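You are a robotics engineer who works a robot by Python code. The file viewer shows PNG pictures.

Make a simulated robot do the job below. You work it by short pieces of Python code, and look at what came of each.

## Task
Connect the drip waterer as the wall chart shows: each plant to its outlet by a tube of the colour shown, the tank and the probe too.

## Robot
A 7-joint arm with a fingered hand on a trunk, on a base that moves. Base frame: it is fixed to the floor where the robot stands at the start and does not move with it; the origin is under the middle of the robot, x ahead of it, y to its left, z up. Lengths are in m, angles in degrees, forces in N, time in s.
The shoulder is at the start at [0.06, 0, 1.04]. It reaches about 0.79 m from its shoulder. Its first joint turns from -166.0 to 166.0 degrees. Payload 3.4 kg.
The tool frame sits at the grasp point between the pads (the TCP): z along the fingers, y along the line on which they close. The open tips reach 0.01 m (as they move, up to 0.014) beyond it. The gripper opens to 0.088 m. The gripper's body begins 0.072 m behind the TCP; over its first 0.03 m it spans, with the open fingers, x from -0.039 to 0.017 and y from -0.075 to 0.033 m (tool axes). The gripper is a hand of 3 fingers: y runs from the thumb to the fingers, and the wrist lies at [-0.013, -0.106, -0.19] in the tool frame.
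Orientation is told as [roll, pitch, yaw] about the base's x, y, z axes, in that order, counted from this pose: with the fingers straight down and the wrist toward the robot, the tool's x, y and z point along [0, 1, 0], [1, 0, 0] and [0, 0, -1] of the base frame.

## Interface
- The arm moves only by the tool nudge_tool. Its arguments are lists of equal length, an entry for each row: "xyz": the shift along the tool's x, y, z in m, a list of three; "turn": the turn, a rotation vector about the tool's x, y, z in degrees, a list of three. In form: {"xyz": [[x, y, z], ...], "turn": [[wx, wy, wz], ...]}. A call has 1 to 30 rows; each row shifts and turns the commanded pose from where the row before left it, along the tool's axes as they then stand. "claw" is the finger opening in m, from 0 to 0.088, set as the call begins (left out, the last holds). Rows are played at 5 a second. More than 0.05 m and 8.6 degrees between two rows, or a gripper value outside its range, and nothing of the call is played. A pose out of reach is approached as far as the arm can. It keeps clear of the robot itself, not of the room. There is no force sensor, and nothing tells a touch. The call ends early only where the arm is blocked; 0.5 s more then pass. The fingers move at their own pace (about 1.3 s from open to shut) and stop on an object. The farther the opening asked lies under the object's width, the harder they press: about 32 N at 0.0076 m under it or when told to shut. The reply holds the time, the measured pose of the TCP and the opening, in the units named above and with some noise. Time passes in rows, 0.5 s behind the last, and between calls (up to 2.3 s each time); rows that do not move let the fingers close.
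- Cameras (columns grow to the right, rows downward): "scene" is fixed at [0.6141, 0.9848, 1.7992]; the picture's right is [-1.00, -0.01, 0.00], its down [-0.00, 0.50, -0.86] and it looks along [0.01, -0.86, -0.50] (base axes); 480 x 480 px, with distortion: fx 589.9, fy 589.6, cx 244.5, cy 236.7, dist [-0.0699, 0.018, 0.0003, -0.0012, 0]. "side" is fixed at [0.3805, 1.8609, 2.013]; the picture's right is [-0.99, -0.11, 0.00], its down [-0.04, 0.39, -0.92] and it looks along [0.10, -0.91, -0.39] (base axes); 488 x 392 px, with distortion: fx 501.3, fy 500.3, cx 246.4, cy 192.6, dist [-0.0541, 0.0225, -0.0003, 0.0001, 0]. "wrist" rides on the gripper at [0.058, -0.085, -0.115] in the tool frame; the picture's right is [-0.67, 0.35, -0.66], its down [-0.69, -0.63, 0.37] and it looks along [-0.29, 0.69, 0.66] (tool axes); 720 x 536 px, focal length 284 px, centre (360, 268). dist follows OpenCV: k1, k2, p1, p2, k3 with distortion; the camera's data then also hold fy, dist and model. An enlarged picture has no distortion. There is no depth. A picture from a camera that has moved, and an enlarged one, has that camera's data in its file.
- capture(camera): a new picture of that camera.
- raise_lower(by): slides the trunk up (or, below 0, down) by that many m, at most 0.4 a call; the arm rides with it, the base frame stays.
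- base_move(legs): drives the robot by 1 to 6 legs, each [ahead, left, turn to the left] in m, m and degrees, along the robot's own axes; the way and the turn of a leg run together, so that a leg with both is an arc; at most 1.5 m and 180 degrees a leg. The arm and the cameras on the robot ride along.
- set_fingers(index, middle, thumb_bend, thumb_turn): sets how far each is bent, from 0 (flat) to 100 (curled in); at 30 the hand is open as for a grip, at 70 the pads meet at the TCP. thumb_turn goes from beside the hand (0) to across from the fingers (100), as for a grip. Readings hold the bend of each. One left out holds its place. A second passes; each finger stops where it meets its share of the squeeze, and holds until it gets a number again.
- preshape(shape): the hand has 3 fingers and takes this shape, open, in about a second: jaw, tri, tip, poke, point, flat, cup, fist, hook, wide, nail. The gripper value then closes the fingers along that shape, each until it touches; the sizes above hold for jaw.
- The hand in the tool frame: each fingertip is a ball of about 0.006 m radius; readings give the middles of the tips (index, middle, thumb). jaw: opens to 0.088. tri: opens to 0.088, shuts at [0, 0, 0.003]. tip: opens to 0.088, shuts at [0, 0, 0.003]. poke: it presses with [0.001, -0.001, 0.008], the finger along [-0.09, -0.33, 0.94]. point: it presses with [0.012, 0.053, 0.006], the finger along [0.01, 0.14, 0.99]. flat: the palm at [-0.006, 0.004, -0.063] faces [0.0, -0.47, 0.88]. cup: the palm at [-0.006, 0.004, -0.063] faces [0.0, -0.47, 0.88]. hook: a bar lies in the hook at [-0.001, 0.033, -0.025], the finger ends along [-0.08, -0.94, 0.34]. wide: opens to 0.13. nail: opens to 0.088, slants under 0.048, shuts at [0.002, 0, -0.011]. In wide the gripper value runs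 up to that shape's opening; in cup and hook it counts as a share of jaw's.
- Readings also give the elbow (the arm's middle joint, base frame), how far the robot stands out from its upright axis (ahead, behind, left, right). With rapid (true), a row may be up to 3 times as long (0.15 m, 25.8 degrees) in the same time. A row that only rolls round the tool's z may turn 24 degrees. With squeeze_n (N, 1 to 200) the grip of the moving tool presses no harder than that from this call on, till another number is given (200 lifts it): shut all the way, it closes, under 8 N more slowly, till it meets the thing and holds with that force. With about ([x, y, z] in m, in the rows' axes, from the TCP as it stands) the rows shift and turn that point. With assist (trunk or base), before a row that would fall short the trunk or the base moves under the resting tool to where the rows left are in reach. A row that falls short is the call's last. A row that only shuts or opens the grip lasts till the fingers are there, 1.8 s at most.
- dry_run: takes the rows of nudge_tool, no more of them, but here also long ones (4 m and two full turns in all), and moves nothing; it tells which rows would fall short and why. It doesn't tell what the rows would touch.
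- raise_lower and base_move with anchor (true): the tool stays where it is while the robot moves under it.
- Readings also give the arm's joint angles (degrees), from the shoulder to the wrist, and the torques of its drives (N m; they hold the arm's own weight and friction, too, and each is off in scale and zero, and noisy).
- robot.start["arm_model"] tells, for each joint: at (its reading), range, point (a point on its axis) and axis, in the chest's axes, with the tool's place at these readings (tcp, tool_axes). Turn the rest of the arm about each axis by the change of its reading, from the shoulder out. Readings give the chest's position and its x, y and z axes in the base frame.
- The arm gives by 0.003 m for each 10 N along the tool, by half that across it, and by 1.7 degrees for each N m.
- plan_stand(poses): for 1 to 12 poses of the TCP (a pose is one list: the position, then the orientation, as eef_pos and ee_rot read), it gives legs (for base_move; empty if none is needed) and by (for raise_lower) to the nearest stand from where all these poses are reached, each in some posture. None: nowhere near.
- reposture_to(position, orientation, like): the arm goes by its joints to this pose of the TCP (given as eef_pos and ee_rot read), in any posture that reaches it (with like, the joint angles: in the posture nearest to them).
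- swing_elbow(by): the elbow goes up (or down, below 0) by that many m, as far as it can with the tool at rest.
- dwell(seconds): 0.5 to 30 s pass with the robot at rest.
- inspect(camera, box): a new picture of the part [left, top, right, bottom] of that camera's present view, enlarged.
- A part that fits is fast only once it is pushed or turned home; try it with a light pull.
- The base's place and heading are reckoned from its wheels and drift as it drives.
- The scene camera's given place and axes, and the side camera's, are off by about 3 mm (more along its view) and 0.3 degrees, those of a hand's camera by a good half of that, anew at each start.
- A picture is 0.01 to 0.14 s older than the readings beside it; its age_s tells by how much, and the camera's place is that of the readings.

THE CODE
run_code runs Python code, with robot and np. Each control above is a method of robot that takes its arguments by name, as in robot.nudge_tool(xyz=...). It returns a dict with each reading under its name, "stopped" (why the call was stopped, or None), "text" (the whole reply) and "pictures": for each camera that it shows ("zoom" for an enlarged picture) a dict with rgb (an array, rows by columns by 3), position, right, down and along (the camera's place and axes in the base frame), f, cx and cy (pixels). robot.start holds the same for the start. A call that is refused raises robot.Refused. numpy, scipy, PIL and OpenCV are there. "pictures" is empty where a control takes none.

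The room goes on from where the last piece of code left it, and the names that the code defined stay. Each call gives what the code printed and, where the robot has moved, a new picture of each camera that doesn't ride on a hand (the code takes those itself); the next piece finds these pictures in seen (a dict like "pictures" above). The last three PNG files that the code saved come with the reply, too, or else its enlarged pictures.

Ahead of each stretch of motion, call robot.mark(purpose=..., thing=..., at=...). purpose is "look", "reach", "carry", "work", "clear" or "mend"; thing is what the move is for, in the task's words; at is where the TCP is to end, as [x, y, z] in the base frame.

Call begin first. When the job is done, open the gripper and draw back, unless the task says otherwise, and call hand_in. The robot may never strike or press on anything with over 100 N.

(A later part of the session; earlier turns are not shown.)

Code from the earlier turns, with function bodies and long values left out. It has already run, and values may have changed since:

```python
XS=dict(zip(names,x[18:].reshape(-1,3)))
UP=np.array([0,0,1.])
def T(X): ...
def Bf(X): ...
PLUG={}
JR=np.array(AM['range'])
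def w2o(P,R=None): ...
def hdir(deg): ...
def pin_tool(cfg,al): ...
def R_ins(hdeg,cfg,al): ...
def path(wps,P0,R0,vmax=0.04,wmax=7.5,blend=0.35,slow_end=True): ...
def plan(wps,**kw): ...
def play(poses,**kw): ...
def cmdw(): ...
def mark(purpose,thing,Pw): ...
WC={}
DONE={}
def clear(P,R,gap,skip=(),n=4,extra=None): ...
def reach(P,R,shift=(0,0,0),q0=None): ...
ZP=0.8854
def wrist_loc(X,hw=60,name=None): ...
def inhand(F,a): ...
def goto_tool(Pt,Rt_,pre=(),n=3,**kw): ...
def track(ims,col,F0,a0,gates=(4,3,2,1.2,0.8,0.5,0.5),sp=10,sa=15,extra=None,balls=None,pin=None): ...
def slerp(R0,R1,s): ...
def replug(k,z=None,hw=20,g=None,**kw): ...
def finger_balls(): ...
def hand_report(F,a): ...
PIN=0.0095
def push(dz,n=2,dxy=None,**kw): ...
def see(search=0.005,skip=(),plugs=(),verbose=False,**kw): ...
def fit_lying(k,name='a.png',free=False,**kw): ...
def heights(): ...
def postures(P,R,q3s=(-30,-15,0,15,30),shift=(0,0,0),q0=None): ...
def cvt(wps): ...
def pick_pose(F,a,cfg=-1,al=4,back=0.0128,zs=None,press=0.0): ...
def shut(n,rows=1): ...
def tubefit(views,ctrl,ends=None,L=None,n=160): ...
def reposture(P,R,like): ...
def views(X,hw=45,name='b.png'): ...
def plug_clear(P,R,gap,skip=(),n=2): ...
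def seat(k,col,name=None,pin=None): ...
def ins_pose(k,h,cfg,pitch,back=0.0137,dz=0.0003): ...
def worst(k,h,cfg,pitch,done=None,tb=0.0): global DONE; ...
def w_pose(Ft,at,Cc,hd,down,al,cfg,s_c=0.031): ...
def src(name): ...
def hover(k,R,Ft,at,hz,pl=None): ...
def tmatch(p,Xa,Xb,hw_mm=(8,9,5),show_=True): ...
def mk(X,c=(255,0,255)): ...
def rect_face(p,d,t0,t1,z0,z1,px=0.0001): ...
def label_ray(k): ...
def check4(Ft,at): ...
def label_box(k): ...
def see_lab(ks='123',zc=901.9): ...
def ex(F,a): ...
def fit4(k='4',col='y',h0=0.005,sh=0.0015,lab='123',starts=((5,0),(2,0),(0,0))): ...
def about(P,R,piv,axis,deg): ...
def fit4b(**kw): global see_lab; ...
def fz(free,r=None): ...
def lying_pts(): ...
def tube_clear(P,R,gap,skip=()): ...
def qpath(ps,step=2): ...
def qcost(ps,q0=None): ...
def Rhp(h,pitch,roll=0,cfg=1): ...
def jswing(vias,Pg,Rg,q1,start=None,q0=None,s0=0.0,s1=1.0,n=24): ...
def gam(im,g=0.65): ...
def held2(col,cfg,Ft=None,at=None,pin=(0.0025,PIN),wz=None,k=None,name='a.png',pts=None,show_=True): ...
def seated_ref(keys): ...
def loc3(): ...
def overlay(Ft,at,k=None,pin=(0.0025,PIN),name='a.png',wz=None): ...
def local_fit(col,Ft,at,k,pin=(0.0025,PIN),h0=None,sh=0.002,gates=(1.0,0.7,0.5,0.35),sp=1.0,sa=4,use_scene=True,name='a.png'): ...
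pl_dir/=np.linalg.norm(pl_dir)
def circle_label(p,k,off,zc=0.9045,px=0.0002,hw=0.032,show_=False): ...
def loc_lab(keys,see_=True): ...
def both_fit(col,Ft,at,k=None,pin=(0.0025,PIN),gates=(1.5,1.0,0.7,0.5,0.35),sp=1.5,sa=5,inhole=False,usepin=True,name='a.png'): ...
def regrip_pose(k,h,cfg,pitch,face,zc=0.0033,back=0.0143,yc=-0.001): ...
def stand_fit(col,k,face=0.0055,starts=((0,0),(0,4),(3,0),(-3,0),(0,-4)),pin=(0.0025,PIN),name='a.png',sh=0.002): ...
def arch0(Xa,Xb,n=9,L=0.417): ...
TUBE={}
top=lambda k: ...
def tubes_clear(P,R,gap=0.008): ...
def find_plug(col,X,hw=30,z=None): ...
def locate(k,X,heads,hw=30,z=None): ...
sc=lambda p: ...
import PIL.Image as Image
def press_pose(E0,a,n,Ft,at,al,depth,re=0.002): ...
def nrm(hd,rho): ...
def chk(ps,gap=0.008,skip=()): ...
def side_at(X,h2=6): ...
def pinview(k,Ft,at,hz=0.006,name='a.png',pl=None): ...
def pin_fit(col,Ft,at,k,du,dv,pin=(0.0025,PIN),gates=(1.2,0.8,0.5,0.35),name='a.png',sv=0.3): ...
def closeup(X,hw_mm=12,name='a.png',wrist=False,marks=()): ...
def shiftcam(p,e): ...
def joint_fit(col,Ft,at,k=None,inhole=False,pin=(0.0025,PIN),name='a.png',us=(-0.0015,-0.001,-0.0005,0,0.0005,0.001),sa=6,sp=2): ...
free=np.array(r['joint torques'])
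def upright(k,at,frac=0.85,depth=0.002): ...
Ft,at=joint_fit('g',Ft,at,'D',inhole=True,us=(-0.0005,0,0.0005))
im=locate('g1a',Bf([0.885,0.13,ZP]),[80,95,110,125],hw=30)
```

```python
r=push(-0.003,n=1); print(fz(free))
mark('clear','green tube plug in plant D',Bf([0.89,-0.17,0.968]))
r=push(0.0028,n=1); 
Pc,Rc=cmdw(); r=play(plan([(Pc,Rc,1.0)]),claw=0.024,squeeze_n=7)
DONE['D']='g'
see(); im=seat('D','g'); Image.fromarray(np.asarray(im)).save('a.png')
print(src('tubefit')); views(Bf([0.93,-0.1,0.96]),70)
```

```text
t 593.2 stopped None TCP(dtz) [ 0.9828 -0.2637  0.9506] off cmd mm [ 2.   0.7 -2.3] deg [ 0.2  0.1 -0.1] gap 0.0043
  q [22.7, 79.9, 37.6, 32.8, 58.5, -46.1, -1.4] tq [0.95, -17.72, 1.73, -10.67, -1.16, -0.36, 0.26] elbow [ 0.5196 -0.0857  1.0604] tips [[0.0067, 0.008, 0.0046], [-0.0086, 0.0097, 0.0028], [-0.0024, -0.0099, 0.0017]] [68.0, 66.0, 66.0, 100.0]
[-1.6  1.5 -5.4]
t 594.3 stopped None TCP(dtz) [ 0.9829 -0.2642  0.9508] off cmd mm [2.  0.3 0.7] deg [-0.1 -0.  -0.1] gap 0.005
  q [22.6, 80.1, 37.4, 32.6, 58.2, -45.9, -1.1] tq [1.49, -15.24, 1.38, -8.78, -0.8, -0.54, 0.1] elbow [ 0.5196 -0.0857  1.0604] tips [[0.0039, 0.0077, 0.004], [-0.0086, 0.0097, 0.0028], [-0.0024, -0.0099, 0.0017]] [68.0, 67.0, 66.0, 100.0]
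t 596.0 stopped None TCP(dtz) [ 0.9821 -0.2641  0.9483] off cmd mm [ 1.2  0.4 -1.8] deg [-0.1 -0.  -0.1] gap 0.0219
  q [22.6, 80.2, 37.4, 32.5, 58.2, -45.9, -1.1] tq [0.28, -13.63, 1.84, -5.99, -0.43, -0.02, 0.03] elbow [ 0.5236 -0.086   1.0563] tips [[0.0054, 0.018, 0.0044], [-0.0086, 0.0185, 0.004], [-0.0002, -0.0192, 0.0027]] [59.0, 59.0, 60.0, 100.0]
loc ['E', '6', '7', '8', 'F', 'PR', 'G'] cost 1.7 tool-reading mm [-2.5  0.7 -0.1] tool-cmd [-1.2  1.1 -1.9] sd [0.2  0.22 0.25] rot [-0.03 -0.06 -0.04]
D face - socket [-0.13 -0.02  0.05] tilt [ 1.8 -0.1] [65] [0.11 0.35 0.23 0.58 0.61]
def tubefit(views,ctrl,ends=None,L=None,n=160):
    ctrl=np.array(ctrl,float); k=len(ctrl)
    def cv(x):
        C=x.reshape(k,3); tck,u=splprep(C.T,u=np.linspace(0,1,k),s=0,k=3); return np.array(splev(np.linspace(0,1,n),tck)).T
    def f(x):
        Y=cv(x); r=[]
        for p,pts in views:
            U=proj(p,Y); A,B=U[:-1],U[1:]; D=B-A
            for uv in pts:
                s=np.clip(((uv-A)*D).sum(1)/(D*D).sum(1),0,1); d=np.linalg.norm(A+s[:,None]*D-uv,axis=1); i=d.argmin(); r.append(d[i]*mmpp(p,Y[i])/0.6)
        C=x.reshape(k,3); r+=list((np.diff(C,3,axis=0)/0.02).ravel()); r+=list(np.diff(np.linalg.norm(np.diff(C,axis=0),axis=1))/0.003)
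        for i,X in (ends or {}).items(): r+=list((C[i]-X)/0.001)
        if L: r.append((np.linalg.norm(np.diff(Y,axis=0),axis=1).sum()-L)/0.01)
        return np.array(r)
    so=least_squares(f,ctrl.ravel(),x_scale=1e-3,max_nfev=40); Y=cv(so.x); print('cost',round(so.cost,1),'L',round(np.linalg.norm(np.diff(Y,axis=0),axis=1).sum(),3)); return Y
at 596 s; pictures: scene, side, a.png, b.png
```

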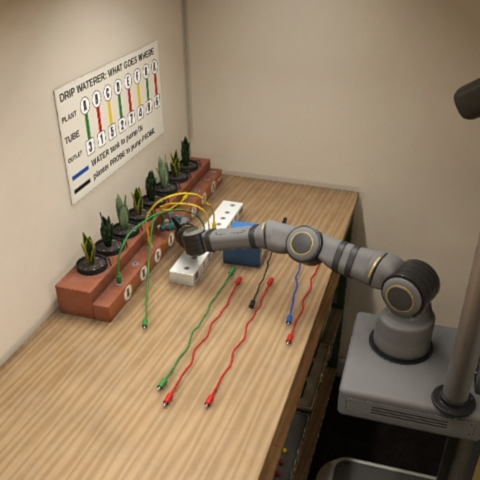

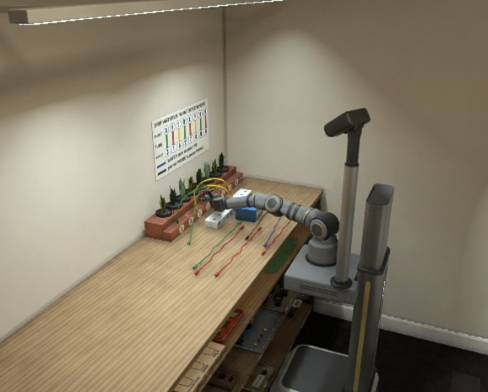

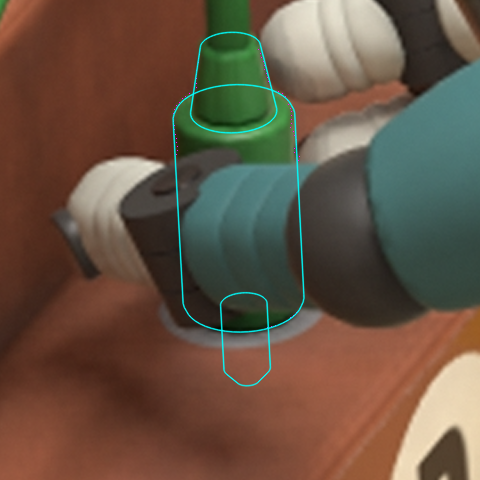

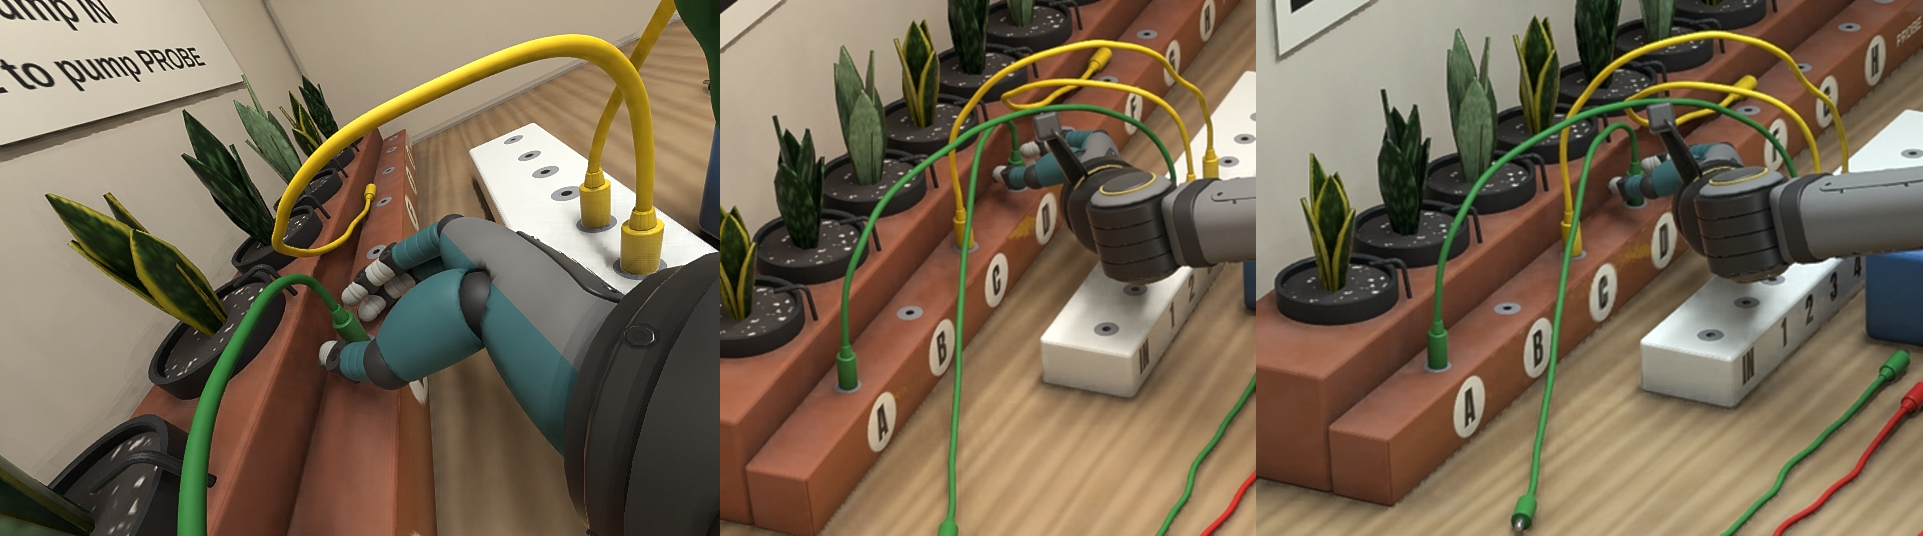

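```python
ps_,pd_=views(Bf([0.93,-0.1,0.96]),70)
a1=np.array([(295,148),(294,130),(283,120),(270,128),(260,155),(250,210),(242,270),(238,330),(235,400),(233,460),(229,515)],float)*480/536
a2=np.array([(380,155),(378,135),(367,127),(352,135),(335,160),(322,210),(310,270),(297,340),(283,420),(272,490)],float)*392/536
F,a=PLUG['g1a']
ctrl=[XS['D']+UP*0.032]+[Bf(x) for x in[(.98,-.24,1.0),(.965,-.19,1.0),(.95,-.135,.975),(.935,-.08,.945),(.915,-.025,.91),(.90,.03,.89)]]+[F-0.032*a]
Y=tubefit([(ps_,a1),(pd_,a2)],ctrl,ends={0:ctrl[0],7:ctrl[-1]},L=0.417); TUBE['g1']=Y; print(np.round(T(Y[::16]),3).tolist())
Pk,Rk=pick_pose(F,a,cfg=1,al=4,back=0.0130); print(T(Pk),clear(Pk,Rk,0.03),plug_clear(Pk,Rk,0.03,skip=('g1a','g1b')),tubes_clear(Pk,Rk,0.03),[np.round(q) for q in postures(Pk,Rk)[:5]])
PLUG.pop('g1b')
```

```text
cost 23.6 L 0.411
[[0.981, -0.263, 0.962], [0.979, -0.249, 0.995], [0.979, -0.217, 1.001], [0.976, -0.181, 0.989], [0.967, -0.148, 0.97], [0.956, -0.112, 0.952], [0.944, -0.073, 0.939], [0.927, -0.033, 0.931], [0.91, 0.008, 0.922], [0.895, 0.049, 0.908]]
[0.8757 0.1038 0.8903] [('mtip-table', 1.4), ('mid-table', 7.1), ('mid-ledge', 33.9), ('index-ledge', 50.1)] [('cam-g2a', 178.5), ('wrist-ka', 197.8)] [('g3', 'palm', np.float64(92.1)), ('y2', 'wrist', np.float64(276.1)), ('y1', 'wrist', np.float64(204.3)), ('g1', 'mtip', np.float64(14.9))] [array([ -5.,  49.,   0.,  67.,  23.,  29., -29.]), array([  3.,  50.,  15.,  67.,   3.,  28., -17.]), array([ 12.,  53.,  30.,  67., -19.,  29.,  -5.]), array([-14.,  50., -15.,  67.,  42.,  33., -39.]), array([-23.,  53., -30.,  67.,  58.,  37., -46.])]
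at 596 s; pictures: b.png
```

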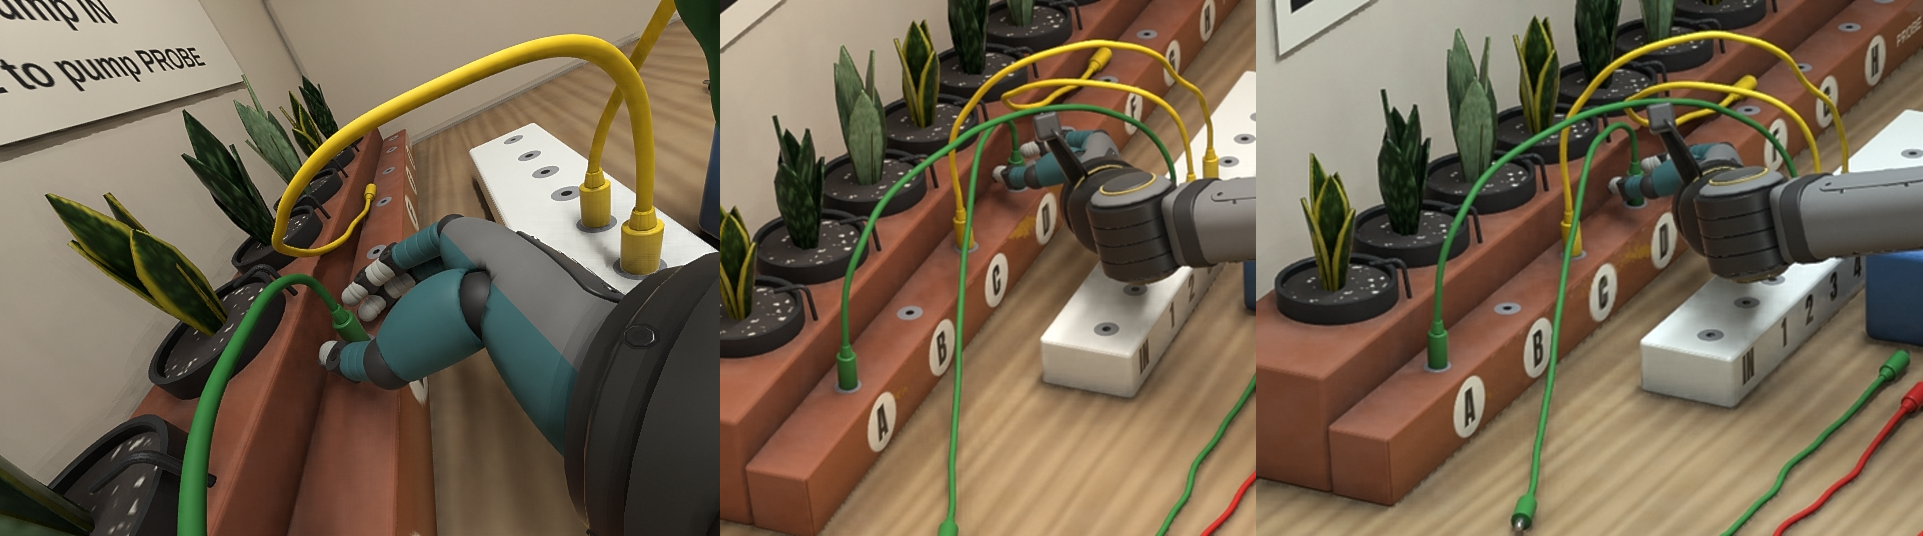

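```python
Pw,Rw=WC['tool']; Rm=R_ins(-13,-1,11)
Ph=Pk+UP*0.016
w1=[(Pw-hdir(-13)*0.018+UP*0.006,slerp(Rw,Rm,0.5),1.5),(Bf([.935,-.228,.964]),Rm,1.5),(Bf([.885,-.17,.968]),Rm,1.5)]
qm=postures(Bf([.885,-.17,.968]),Rm,q3s=(35,))[0]; print(np.round(qm))
w2=jswing([(0.3,Bf([.86,-.09,.98])),(0.75,Bf([.865,.07,.96]))],Ph,Rk,[3,47,15,69,3,29,-17],start=(Bf([.885,-.17,.968]),Rm),q0=qm,s0=0.05,s1=0.85,n=16)
ps=plan(cvt(w1+[(w[0],w[1],0.7) for w in w2])); chk(ps[2:],0.026)
```

```text
[ 28.  54.  35.  89.  47. -70.  34.]
qcost (np.float64(29.902318654719338), np.float64(538.2697722854583), np.float64(2.7701322312636125), 7.294516794689428e-05, [-1, 48, 6, 66, 14, 31, -23])
sim (24, [('palm-tube3', 3.8), ('palm-plug3', 4.7), ('mid-tube3', 7.4), ('mid-plug3', 8.8), ('index-tube3', 10.4)], [-1, 48, 6, 66, 14, 31, -23], 0.0001)
tubes {'g3': ('palm', 7.0), 'y2': ('index', 31.6), 'y1': ('ttip', 50.2), 'g1': ('mtip', 19.7)}
at 596 s; pictures: none, as the robot has not moved
```

```python
for v1,v2 in [([.945,-.225,.964],[.90,-.165,.968]),([.95,-.228,.964],[.91,-.17,.968]),([.94,-.215,.964],[.895,-.155,.968])]:
    w1=[(Pw-hdir(-13)*0.016+UP*0.006,slerp(Rw,Rm,0.5),1.5),(Bf(v1),Rm,1.5),(Bf(v2),Rm,1.5)]
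    qm=postures(Bf(v2),Rm,q3s=(35,))[0]
    w2=jswing([(0.3,Bf([.865,-.09,.98])),(0.75,Bf([.865,.07,.96]))],Ph,Rk,[3,47,15,69,3,29,-17],start=(Bf(v2),Rm),q0=qm,s0=0.05,s1=0.85,n=16)
    ps=plan(cvt(w1+[(w[0],w[1],0.7) for w in w2])); chk(ps[2:],0.026)
```

```text
qcost (np.float64(25.644499412149365), np.float64(528.2472047411896), np.float64(1.113954856941945), 9.392708641449337e-05, [-2, 48, 6, 66, 14, 31, -23])
sim (25, [('palm-plug3', 11.9), ('palm-tube3', 12.0), ('mid-tube3', 15.3), ('mid-plug3', 15.6), ('itip-plugD', 16.8)], [-2, 48, 6, 66, 14, 31, -23], 0.0001)
tubes {'g3': ('palm', 14.0), 'y2': ('index', 34.9), 'y1': ('ttip', 38.5), 'g1': ('itip', 18.2)}
qcost (np.float64(24.33259793643048), np.float64(519.7341464282899), np.float64(2.6098705949572727), 9.600520042382142e-05, [-2, 48, 6, 66, 14, 31, -23])
sim (24, [('palm-plug3', 14.2), ('palm-tube3', 14.3), ('itip-plugD', 14.4), ('itip-tubeD', 16.0), ('mid-plug3', 18.3)], [-2, 48, 6, 66, 14, 31, -23], 0.0001)
tubes {'g3': ('palm', 15.8), 'y2': ('index', 35.4), 'y1': ('ttip', 35.8), 'g1': ('itip', 15.7)}
qcost (np.float64(27.704253810401433), np.float64(534.0883004737225), np.float64(1.599086584941928), 9.753216470130916e-05, [-2, 48, 6, 66, 15, 31, -24])
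sim (25, [('palm-plug3', 10.4), ('palm-tube3', 10.8), ('mtip-table', 19.2), ('mtip-ledge', 19.5), ('itip-plugD', 19.8)], [-2, 48, 6, 66, 15, 31, -24], 0.0001)
tubes {'g3': ('palm', 14.2), 'y2': ('index', 37.0), 'y1': ('ttip', 37.8), 'g1': ('mtip', 19.7)}
at 596 s; pictures: none, as the robot has not moved
```

```python
v1,v2=[.945,-.225,.964],[.90,-.165,.968]
w1=[(Pw-hdir(-13)*0.016+UP*0.006,slerp(Rw,Rm,0.5),1.5),(Bf(v1),Rm,1.5),(Bf(v2),Rm,1.5)]
qm=postures(Bf(v2),Rm,q3s=(35,))[0]
w2=jswing([(0.3,Bf([.865,-.09,.98])),(0.75,Bf([.865,.07,.96]))],Ph,Rk,[3,47,15,69,3,29,-17],start=(Bf(v2),Rm),q0=qm,s0=0.05,s1=0.85,n=16)
mark('reach','green tube, other plug (for outlet 2)',Pk)
r=play(plan(cvt(w1+[(w[0],w[1],0.7) for w in w2])),claw=0.027); free=np.array(r['joint torques'])
see(); loc_lab('AB',see_=False); print(heights())
replug('g1a'); F,a=fit_lying('g1a')
```

```text
t 602.0 stopped None TCP(dtz) [0.8767 0.103  0.9073] off cmd mm [-0.2  0.4 -0.9] deg [ 0.1 -0.  -0.2] gap 0.025
  q [-1.9, 48.4, 5.8, 65.5, 14.6, 31.5, -23.2] tq [0.55, -11.6, 1.12, -6.62, 0.17, -0.49, 0.02] elbow [0.4875 0.0059 1.1888] tips [[0.0055, 0.0193, 0.0039], [-0.0093, 0.0192, 0.0033], [0.0003, -0.0196, 0.0032]] [57.0, 57.0, 59.0, 100.0]
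loc [] cost 0 tool-reading mm [-0.5 -0.8 -1. ] tool-cmd [-0.7 -0.4 -1.8] sd [1. 1. 1.] rot [0. 0. 0.]
 label A [ -2.18 903.5   20.58  26.  ]
 label B [ -2.21 903.23  20.49  46.  ]
 shift [0.64 1.61 0.64] tool-cmd [-0.1  1.2 -1.2] [('mtip-table', 17.8), ('mid-table', 22.7)]
[24.6 24.1 24.9]
g1a [0.8717 0.1144 0.8854] yaw 109.0 pitch 0.2 [117] 12.3
g1a moved mm [ 1.2 -0.6 -0.2] deg 1.0 [89] 2.9
at 602 s; pictures: scene, side, a.png
```

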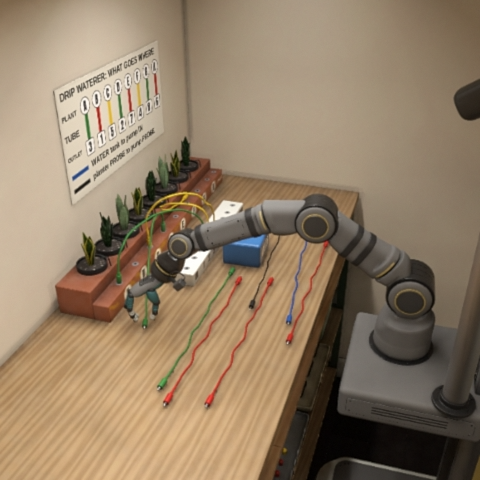

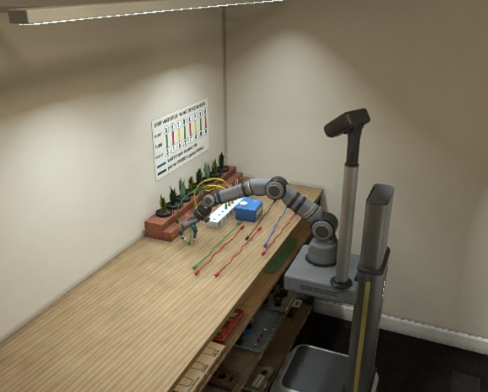

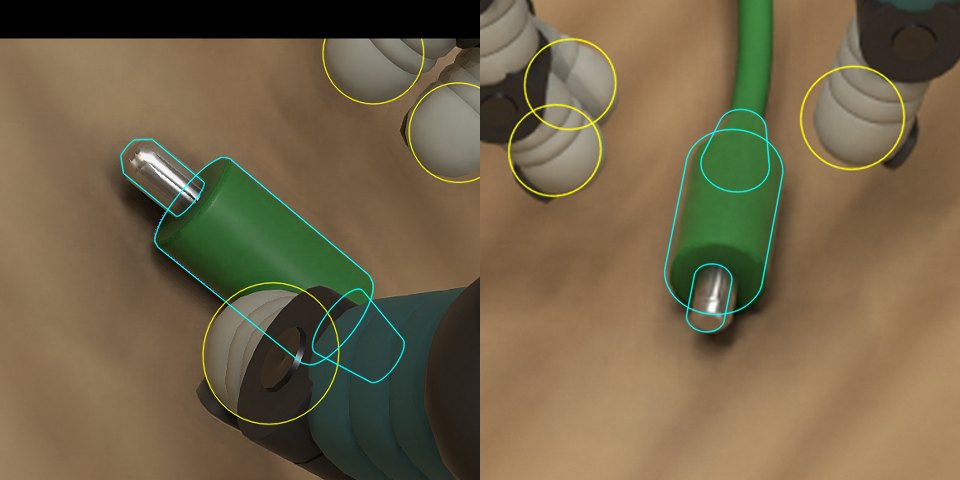

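```python
Pk,Rk=pick_pose(F,a,cfg=1,al=5,back=0.0130,press=0.0008)
r=goto_tool(Pk,Rk,n=3,claw=0.023); print(fz(free))
see(); loc_lab('AB',see_=False); print(heights())
PLUG['g1a']=(F,a); F,a=fit_lying('g1a'); print(np.round(inhand(F,a)[0]*1000,1))
```

```text
t 603.3 stopped None TCP(dtz) [0.8771 0.1034 0.8913] off cmd mm [0.6 1.6 0.5] deg [ 0.  -0.1 -0.3] gap 0.0229
  q [-0.7, 49.7, 7.3, 67.0, 15.7, 28.4, -24.5] tq [0.38, -11.6, 1.11, -6.54, 0.1, -0.53, 0.07] elbow [0.4889 0.0027 1.1877] tips [[0.0042, 0.0172, 0.0036], [-0.009, 0.0174, 0.0033], [0.0, -0.0182, 0.0022]] [59.0, 60.0, 59.0, 100.0]
[-0.3 -0.1  0.2]
loc [] cost 0 tool-reading mm [-0.7 -0.6 -0.2] tool-cmd [-0.1  1.   0.3] sd [1. 1. 1.] rot [0. 0. 0.]
 label A [ -1.39 906.04  21.43  17.  ]
 label B [ -2.   904.85  20.41  21.  ]
 shift [ 1.53  0.43 -1.82] tool-cmd [ 1.5  1.4 -1.5] [('mtip-table', 0.1), ('mid-table', 5.1)]
[7.4 6.5 7.9]
g1a moved mm [ 0.4 -0.6  0. ] deg 0.5 [98] 4.8
[10.5 -1.3  4.9]
at 603 s; pictures: scene, side, a.png
```

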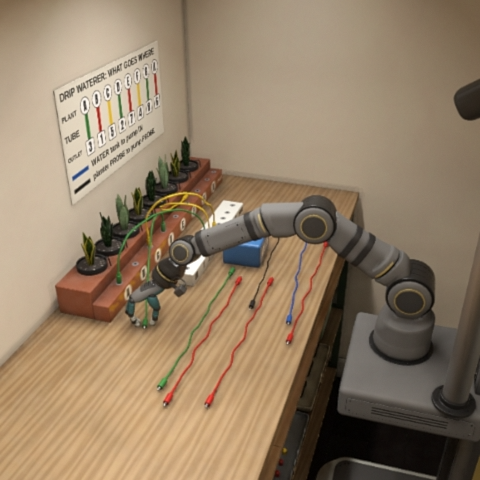

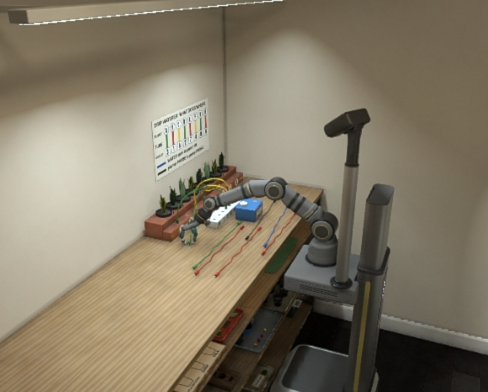

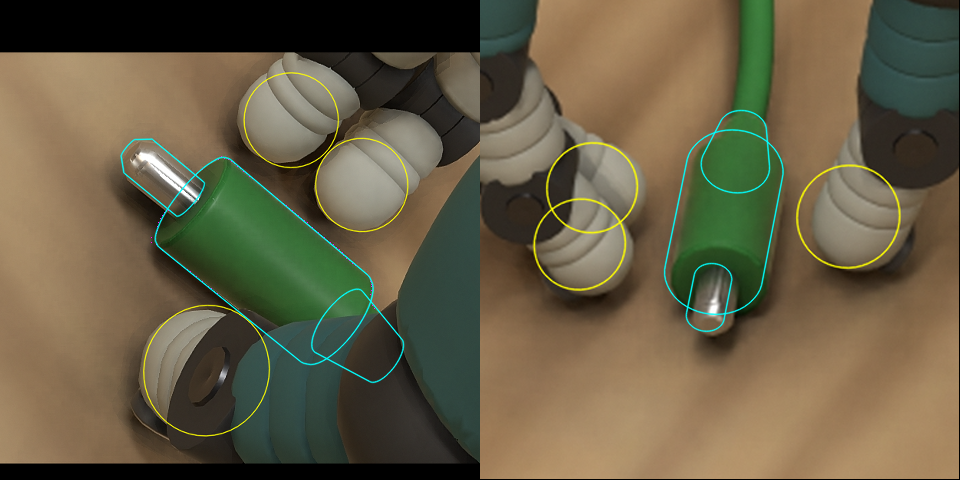

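```python
r=push(0.0011,n=1,dxy=-a*0.0004); print(fz(free))
r=shut(7); print(fz(free)); r=shut(12); print(fz(free))
see(); 
Ft,at=held2('g',1,np.array([0.011,-0.002,0.0055]),pin_tool(1,5)); print('Mt',np.round((Ft-0.012*at)*1000,1))
```

```text
t 604.1 stopped None TCP(dtz) [0.876  0.103  0.8906] off cmd mm [-0.5  1.6  0.9] deg [ 0.  -0.1 -0.3] gap 0.0229
  q [-0.6, 49.6, 7.3, 67.2, 15.7, 28.3, -24.6] tq [0.69, -11.95, 1.25, -6.01, 0.09, -0.34, -0.01] elbow [0.4899 0.0003 1.1868] tips [[0.0042, 0.0172, 0.0036], [-0.0091, 0.0168, 0.0028], [0.0, -0.0182, 0.0022]] [59.0, 60.0, 59.0, 100.0]
[ 1.2  0.5 -0.5]
t 605.3 stopped None TCP(dtz) [0.8757 0.1028 0.8906] off cmd mm [-0.9  1.4  0.9] deg [ 0.   0.  -0.3] gap 0.0099
  q [-0.6, 49.6, 7.3, 67.3, 15.7, 28.3, -24.6] tq [0.21, -11.43, 0.91, -6.71, 0.06, -0.31, 0.08] elbow [0.4904 0.003  1.1856] tips [[0.0052, 0.0088, 0.004], [-0.0092, 0.0097, 0.0021], [-0.0001, -0.0124, 0.0023]] [68.0, 67.0, 65.0, 100.0]
[0.9 0.1 0.1]
t 606.4 stopped None TCP(dtz) [0.8758 0.103  0.8905] off cmd mm [-0.7  1.5  0.8] deg [ 0.  -0.1 -0.3] gap 0.0085
  q [-0.5, 49.6, 7.4, 67.3, 15.8, 28.3, -24.7] tq [0.79, -10.49, 0.87, -6.4, 0.0, -0.45, -0.03] elbow [0.4903 0.0047 1.1854] tips [[0.004, 0.0088, 0.0031], [-0.0095, 0.0097, 0.0032], [0.0002, -0.011, 0.002]] [68.0, 67.0, 66.0, 100.0]
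[-0.6  0.4  1.9]
loc [] cost 0 tool-reading mm [-0.4 -0.5 -1.2] tool-cmd [-1.2  1.  -0.3] sd [1. 1. 1.] rot [0. 0. 0.]
in hand F [ 0.0103 -0.0034  0.0026] a [ 0.9849 -0.1342 -0.1096] alpha -6.4 behind [ 7.9 21.3  8.8] outward [0.2 1.6 1.7] give [-1.2 -2.  -4.3] sd [0.35 0.17 0.46 0.58 1.08] [91]
  cost 6.4 MEAN OFFSET 1.31
Mt [-1.5 -1.8  3.9]
at 606 s; pictures: scene, side, a.png
```

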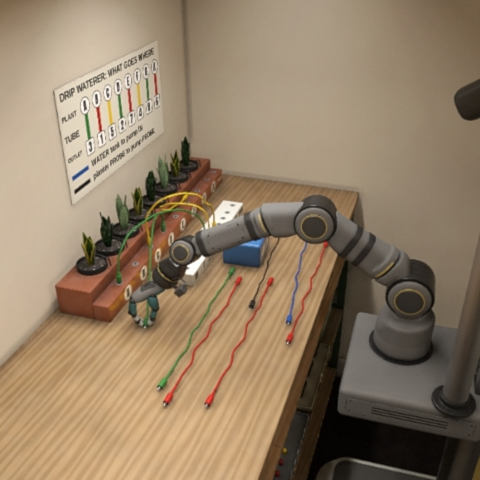

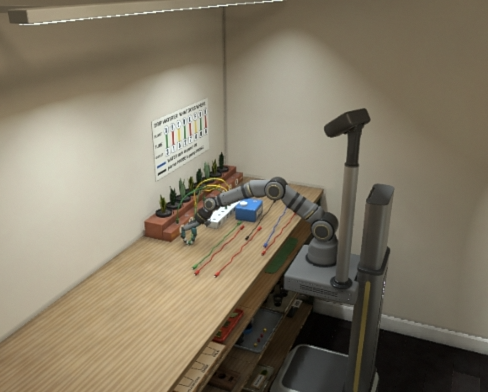

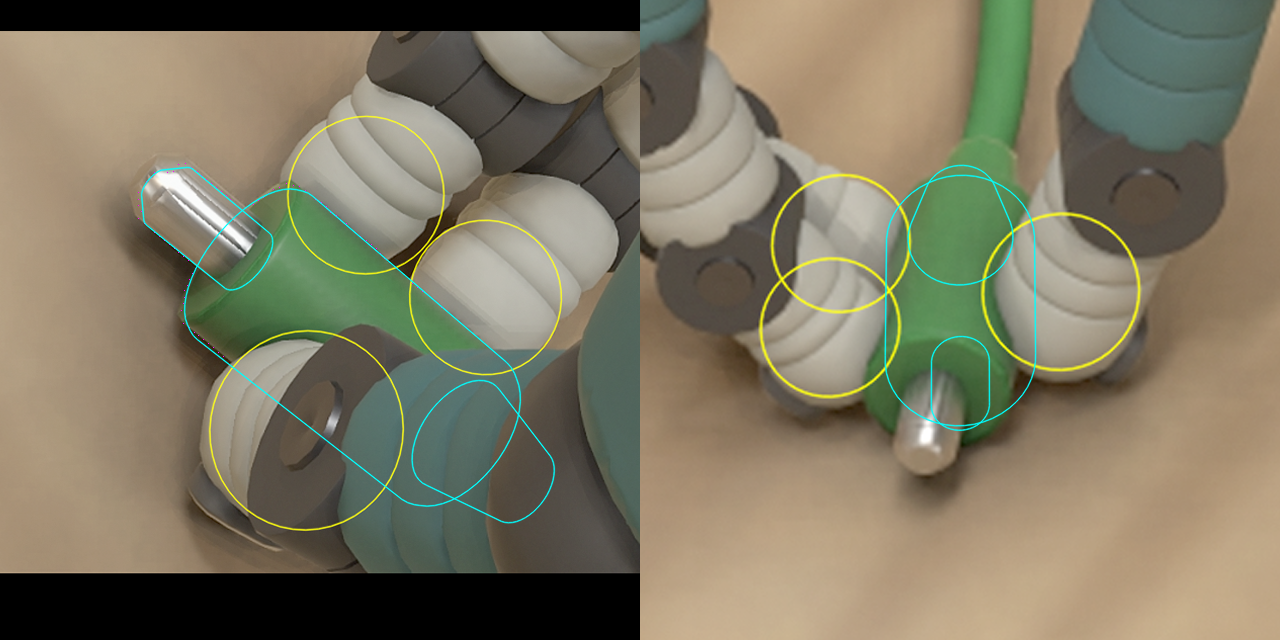

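```python
Ft,at=joint_fit('g',np.array([0.0115,-0.0015,0.0058]),pin_tool(1,5),us=(-0.001,0,0.001),sa=4)
```

```text
u -0.001 9.4 [40, 37] [-16.8  54.7]
   u 0 5.6 [45, 45] [-16.5  54.9]
   u 0.001 8.5 [50, 43] [-13.7  55.5]
in hand F [ 0.0103 -0.001   0.006 ] a [0.9946 0.0221 0.1018] alpha 5.8 behind [ 6.3 19.7 10.6] outward [2.2 0.8 2.9] give [-2.3 -1.3 -3.1] sd [0.16 0.14 0.24 0.97 1.27] [45, 45]
  shift 0 Mt [-1.7 -1.3  4.8]
at 606 s; pictures: a.png
```

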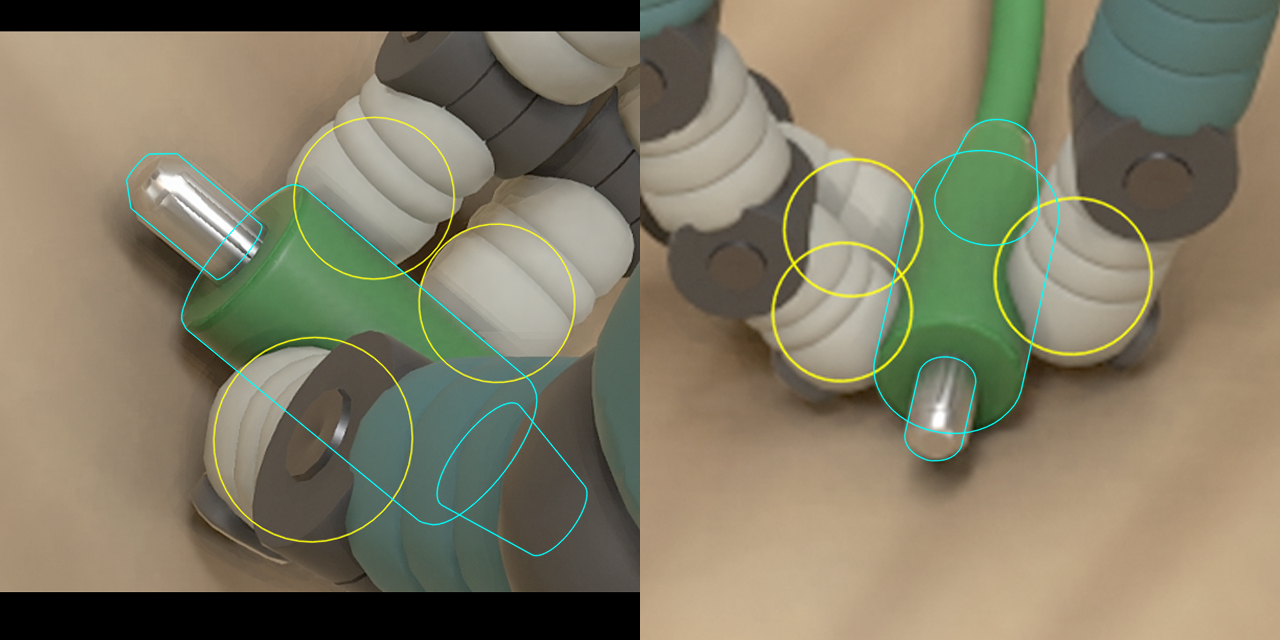

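```python
r=push(0.0022,n=1,claw=0.0,squeeze_n=3); print(fz(free)); r=shut(13)
see(); Ft,at=joint_fit('g',Ft,at,us=(-0.001,0,0.001),sa=4)
E0=Bf([0.9625,-0.062,0.928]); n_=nrm(180,32); P1,R1=press_pose(E0,pl_dir,n_,Ft,at,8,-0.0035)
Pw,Rw=WC['tool']
wp=jswing([(0.15,Pw+UP*0.015),(0.8,P1+n_*0.014)],P1,R1,[16,49,15,75,9,-13,-27],s0=0.1,s1=0.85,n=10)
Pc,Rc=cmdw(); WC['tool']=(Pc+Bf([-0.0003,0.0006,-0.0009]),Rc)
ps=plan(cvt([(w[0],w[1],0.8) for w in wp])); chk(ps[2:])
```

```text
t 607.2 stopped None TCP(dtz) [0.8761 0.1027 0.8902] off cmd mm [-0.4  1.2  2.7] deg [ 0.  -0.2 -0.3] gap 0.0098
  q [-0.5, 49.8, 7.4, 67.1, 15.8, 28.1, -24.8] tq [0.78, -8.9, 0.16, -3.92, -0.18, -0.06, -0.07] elbow [0.4915 0.0023 1.1853] tips [[0.0047, 0.0096, 0.0033], [-0.0089, 0.0098, 0.003], [-0.0005, -0.0115, 0.0019]] [67.0, 67.0, 65.0, 100.0]
[0.3 0.9 4.9]
t 607.9 stopped None TCP(dtz) [0.8762 0.1028 0.8902] off cmd mm [-0.3  1.3  2.7] deg [ 0.  -0.2 -0.3] gap 0.009
  q [-0.5, 49.8, 7.5, 67.1, 15.8, 28.1, -24.8] tq [1.0, -8.95, 0.09, -3.96, -0.24, 0.1, -0.09] elbow [0.4915 0.0023 1.1853] tips [[0.0047, 0.0096, 0.0033], [-0.0089, 0.0098, 0.003], [-0.0007, -0.011, 0.0029]] [68.0, 68.0, 65.0, 100.0]
loc [] cost 0 tool-reading mm [ 0.1 -0.5  0.3] tool-cmd [-0.2  0.8  3. ] sd [1. 1. 1.] rot [0. 0. 0.]
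   u -0.001 8.5 [50, 40] [-14.6  55.2]
   u 0 8.3 [66, 34] [-14.7  55.3]
   u 0.001 16.3 [66, 40] [-14.5  55.4]
in hand F [ 0.0111 -0.0019  0.0045] a [0.9875 0.0545 0.1478] alpha 8.5 behind [ 5.9 19.4 12.4] outward [ 0.2 -1.5 -0.2] give [-0.7  0.3 -4.8] sd [0.13 0.12 0.21 1.15 1.32] [66, 34]
  shift 0 Mt [-0.7 -2.5  2.7]
qcost (np.float64(9.085631529110326), np.float64(195.38225510911658), np.float64(1.178738406595163), 9.674140817621435e-05, [40, 64, 50, 69, 18, -2, -59])
sim (8, [('ttip-ledge', 4.5), ('mtip-ledge', 8.4), ('itip-ledge', 10.0), ('thumb-ledge', 13.8), ('mid-ledge', 16.7)], [40, 64, 50, 69, 18, -2, -59], 0.0001)
tubes {'g3': ('mid', 26.8), 'y2': ('flange', 131.0), 'y1': ('palm', 59.2), 'g1': ('thumb', -8.4)}
at 608 s; pictures: scene, side, a.png
```

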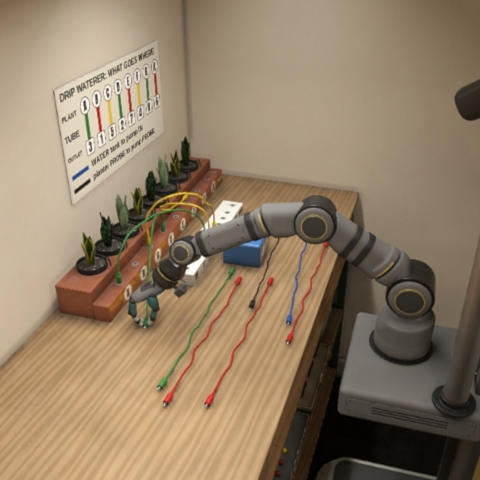

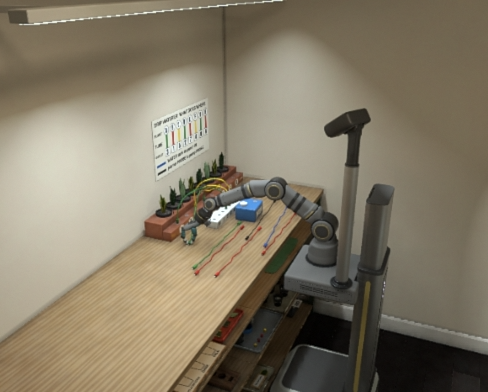

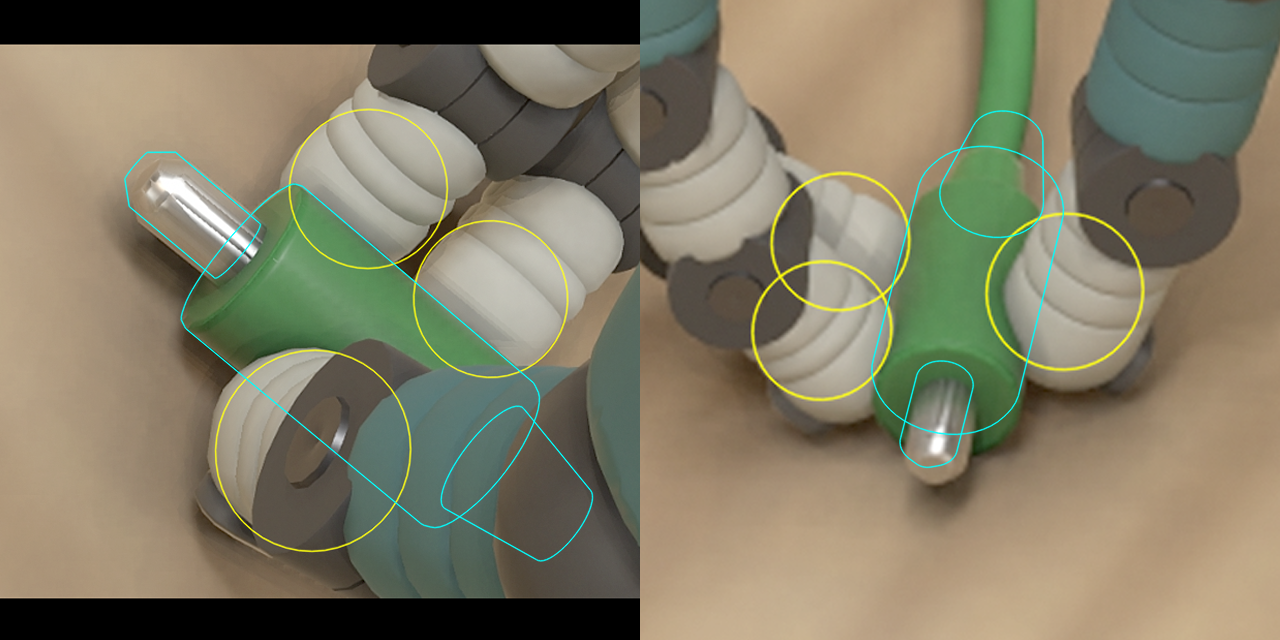

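```python
def held3(col,Ft,at,k=None,y0=-0.0013,sa=5,pin=(0.0025,PIN),name='a.png',gates=(1.5,1.0,0.7,0.5,0.35),sy=0.0003,say=0.03):
    Pw,Rw=WC['tool']; C,Rr=finger_balls(); bl=(Pw+C@Rw.T,Rr); F,a=Pw+Rw@Ft,Rw@at; wz=wrist_loc(F-0.008*a,50)
    def ex(F,a):
        f,b=inhand(F,a); return np.array([((f-0.012*b)[1]-y0)/sy,b[1]/say])
    F,a,u=track([wz],col,F,a,gates=gates,sp=2,sa=sa,extra=ex,balls=bl,pin=pin if at[0]>0 else None); Ft,at=inhand(F,a); hand_report(Ft,at); M=Ft-0.012*at
    print('  cost',round(WC['so'].cost,1),'Mt',np.round(M*1000,1),'z at thumb',round((M[2]+(-0.001-M[0])*at[2]/at[0])*1000,2)); overlay(Ft,at,k,pin=pin,wz=wz,name=name); return Ft,at
see(); Ft,at=held3('g',np.array([0.0108,-0.0013,0.0050]),pin_tool(1,5))
```

```text
loc [] cost 0 tool-reading mm [ 0.1 -0.5  0.3] tool-cmd [-0.2  0.8  3. ] sd [1. 1. 1.] rot [0. 0. 0.]
in hand F [ 0.0103 -0.0015  0.0051] a [ 0.9971 -0.0183  0.0741] alpha 4.3 behind [ 5.9 19.5 11. ] outward [1.4 0.7 1.4] give [-1.4 -1.5 -3.5] sd [0.28 0.13 0.38 0.99 1.58] [99]
  cost 5.8 Mt [-1.6 -1.3  4.2] z at thumb 4.26
at 608 s; pictures: a.png
```

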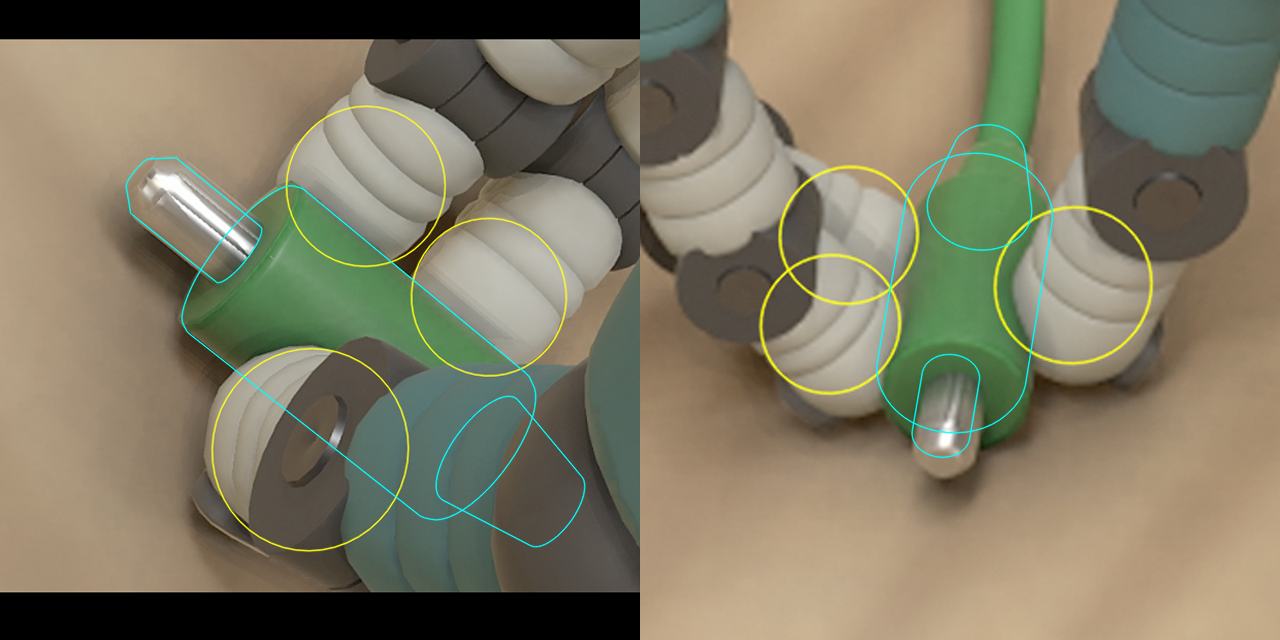

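```python
P1,R1=press_pose(E0,pl_dir,n_,Ft,at,8,-0.0035)
print([np.round(q) for q in postures(P1,R1)[:6]])
for h in(-85,-90,-95,-100,-105):
  for pit in(8,11.5):
    P,R=ins_pose('2',h,1,pit,dz=0.0003 if pit>10 else 0.007); print(h,pit,clear(P,R,0.01,n=4),[(k,n,float(v)) for k,n,v in tubes_clear(P,R) if k!='g1'],plug_clear(P,R,0.01,skip=('g1a',),n=1),reach(P,R)[0],np.round(postures(P,R)[0]))
```

```text
[array([ 29.,  55.,  30.,  71., -43.,  -9.,  22.]), array([ 20.,  52.,  15.,  71., -54., -14.,  44.]), array([ 11.,  51.,   0.,  72., -56., -19.,  56.]), array([  1.,  52., -15.,  72., -55., -24.,  66.]), array([  11.,   51.,    0.,   71.,  124.,   19., -124.]), array([   1.,   52.,  -15.,   71.,  125.,   24., -114.])]
-85 8 [('cam-table', 3.0), ('itip-pump', 7.9), ('index-pump', 7.9), ('thumb-pump', 11.1)] [('g3', 'ttip', 33.5), ('y2', 'ttip', 71.0), ('y1', 'mid', 90.6)] [('cam-r1b', 40.2)] 0.459 [   2.   50.    0.   88.   58.  -57. -120.]
-85 11.5 [('itip-pump', 1.4), ('index-pump', 2.0), ('cam-table', 4.6), ('thumb-pump', 5.2)] [('g3', 'mtip', 34.9), ('y2', 'mtip', 72.1), ('y1', 'mid', 91.1)] [('cam-r1b', 42.4)] 0.459 [   3.   49.    0.   88.   60.  -54. -119.]
-90 8 [('cam-table', 3.0), ('itip-pump', 7.9), ('index-pump', 7.9), ('thumb-pump', 11.1)] [('g3', 'mtip', 33.2), ('y2', 'mtip', 71.1), ('y1', 'mid', 88.3)] [('cam-r1b', 53.5)] 0.475 [   1.   53.    0.   83.   65.  -59. -125.]
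-90 11.5 [('itip-pump', 1.4), ('index-pump', 2.0), ('cam-table', 4.6), ('thumb-pump', 5.2)] [('g3', 'mtip', 34.0), ('y2', 'mtip', 71.1), ('y1', 'mid', 88.9)] [('cam-r1b', 55.6)] 0.475 [   1.   52.    0.   83.   67.  -56. -125.]
-95 8 [('cam-table', 3.0), ('itip-pump', 7.9), ('index-pump', 7.9), ('thumb-pump', 11.1)] [('g3', 'mtip', 32.3), ('y2', 'mtip', 70.1), ('y1', 'mid', 86.4)] [('cam-r1b', 66.6)] 0.492 [  -0.   56.    0.   76.   72.  -62. -130.]
-95 11.5 [('itip-pump', 1.4), ('index-pump', 2.0), ('cam-table', 4.6), ('thumb-pump', 5.2)] [('g3', 'mtip', 33.0), ('y2', 'mtip', 70.2), ('y1', 'mid', 87.1)] [('cam-r1b', 68.8)] 0.491 [   0.   55.    0.   77.   74.  -60. -130.]
-100 8 [('cam-table', 3.0), ('itip-pump', 7.9), ('index-pump', 7.9), ('thumb-pump', 11.1)] [('g3', 'mtip', 31.3), ('y2', 'mtip', 69.1), ('y1', 'mid', 85.0)] [('cam-r1b', 79.7)] 0.51 [-19.  64. -30.  69. -79.  51.  45.]
-100 11.5 [('itip-pump', 1.4), ('index-pump', 2.0), ('cam-table', 4.6), ('thumb-pump', 5.2)] [('g3', 'mtip', 32.1), ('y2', 'mtip', 69.2), ('y1', 'mid', 85.6)] [('cam-r1b', 81.9)] 0.509 [-19.  63. -30.  70. -77.  49.  45.]
-105 8 [('cam-table', 3.0), ('itip-pump', 7.9), ('index-pump', 7.9), ('thumb-pump', 11.1)] [('g3', 'mtip', 30.3), ('y2', 'mtip', 68.1), ('y1', 'mid', 82.7)] [('thumb-g2b', 89.1)] 0.528 [-17.  68. -30.  61. -71.  56.  38.]
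-105 11.5 [('itip-pump', 1.4), ('index-pump', 2.0), ('cam-table', 4.6), ('thumb-pump', 5.2)] [('g3', 'mtip', 31.1), ('y2', 'mtip', 68.2), ('y1', 'mid', 83.2)] [('thumb-g2b', 86.6)] 0.527 [-17.  67. -30.  61. -69.  54.  39.]
at 608 s; pictures: none, as the robot has not moved
```

```python
see(); Pw,Rw=WC['tool']; Pc,Rc=cmdw(); WC['tool']=(Pc+Bf([-0.0003,0.0006,-0.0009]),Rc)
R2=R_ins(-98,1,8); P2=hover('2',R2,Ft,at,0.012)
for q1 in ([29,55,30,71,-43,-9,22],[20,52,15,71,-54,-14,44],[11,51,0,72,-56,-19,56]):
    wp=jswing([(0.15,Pw+UP*0.015),(0.8,P1+n_*0.014)],P1,R1,q1,s0=0.1,s1=0.85,n=12)
    ps=plan(cvt([(w[0],w[1],0.8) for w in wp])); c_=qcost(ps); print(c_)
    wq=jswing([(0.1,P1+n_*0.015),(0.6,Bf([.87,-.13,.975]))],P2,R2,postures(P2,R2,q3s=(-15,),q0=[-10,60,-15,73,-90,55,48])[0],start=(P1,R1),q0=c_[4],s0=0.05,s1=0.85,n=16)
    ps2=path([w2o(w[0],w[1])+(0.8,) for w in wq],*w2o(P1,R1)); print('   ',qcost(ps2,q0=c_[4]))
print(JR)
```

```text
loc [] cost 0 tool-reading mm [ 0.1 -0.5  0.3] tool-cmd [-0.2  0.8  3. ] sd [1. 1. 1.] rot [0. 0. 0.]
(np.float64(11.205160021078115), np.float64(190.3314390737234), np.float64(0.8192998661264702), 9.39031426521839e-05, [38, 61, 47, 71, 7, -6, -42])
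    (np.float64(11.278740344561134), np.float64(419.8968651461331), np.float64(0.2939281729715233), 6.497518413764363e-05, [-37, 81, -69, 73, -33, 31, 28])
(np.float64(12.41494765580033), np.float64(212.65583676224924), np.float64(2.2694528556435527), 8.680368663441518e-05, [37, 60, 45, 71, 0, -6, -33])
    (np.float64(10.756369737035449), np.float64(404.7541352310899), np.float64(0.23012632527543175), 5.792378113648994e-05, [-36, 78, -65, 73, -40, 32, 32])
(np.float64(13.02826070885634), np.float64(234.04038690195733), np.float64(0.38340983590533184), 9.981346105995093e-05, [36, 59, 43, 71, -7, -6, -25])
    (np.float64(10.127902288265052), np.float64(390.7150915949006), np.float64(0.09044471579065573), 6.01545545291443e-05, [-34, 75, -60, 73, -48, 34, 36])
[[-164.  164.]
 [ -84.  118.]
 [-147.  147.]
 [   2.  147.]
 [-164.  164.]
 [-115.  115.]
 [-172.  172.]]
at 608 s; pictures: 3225_zoom.png
```

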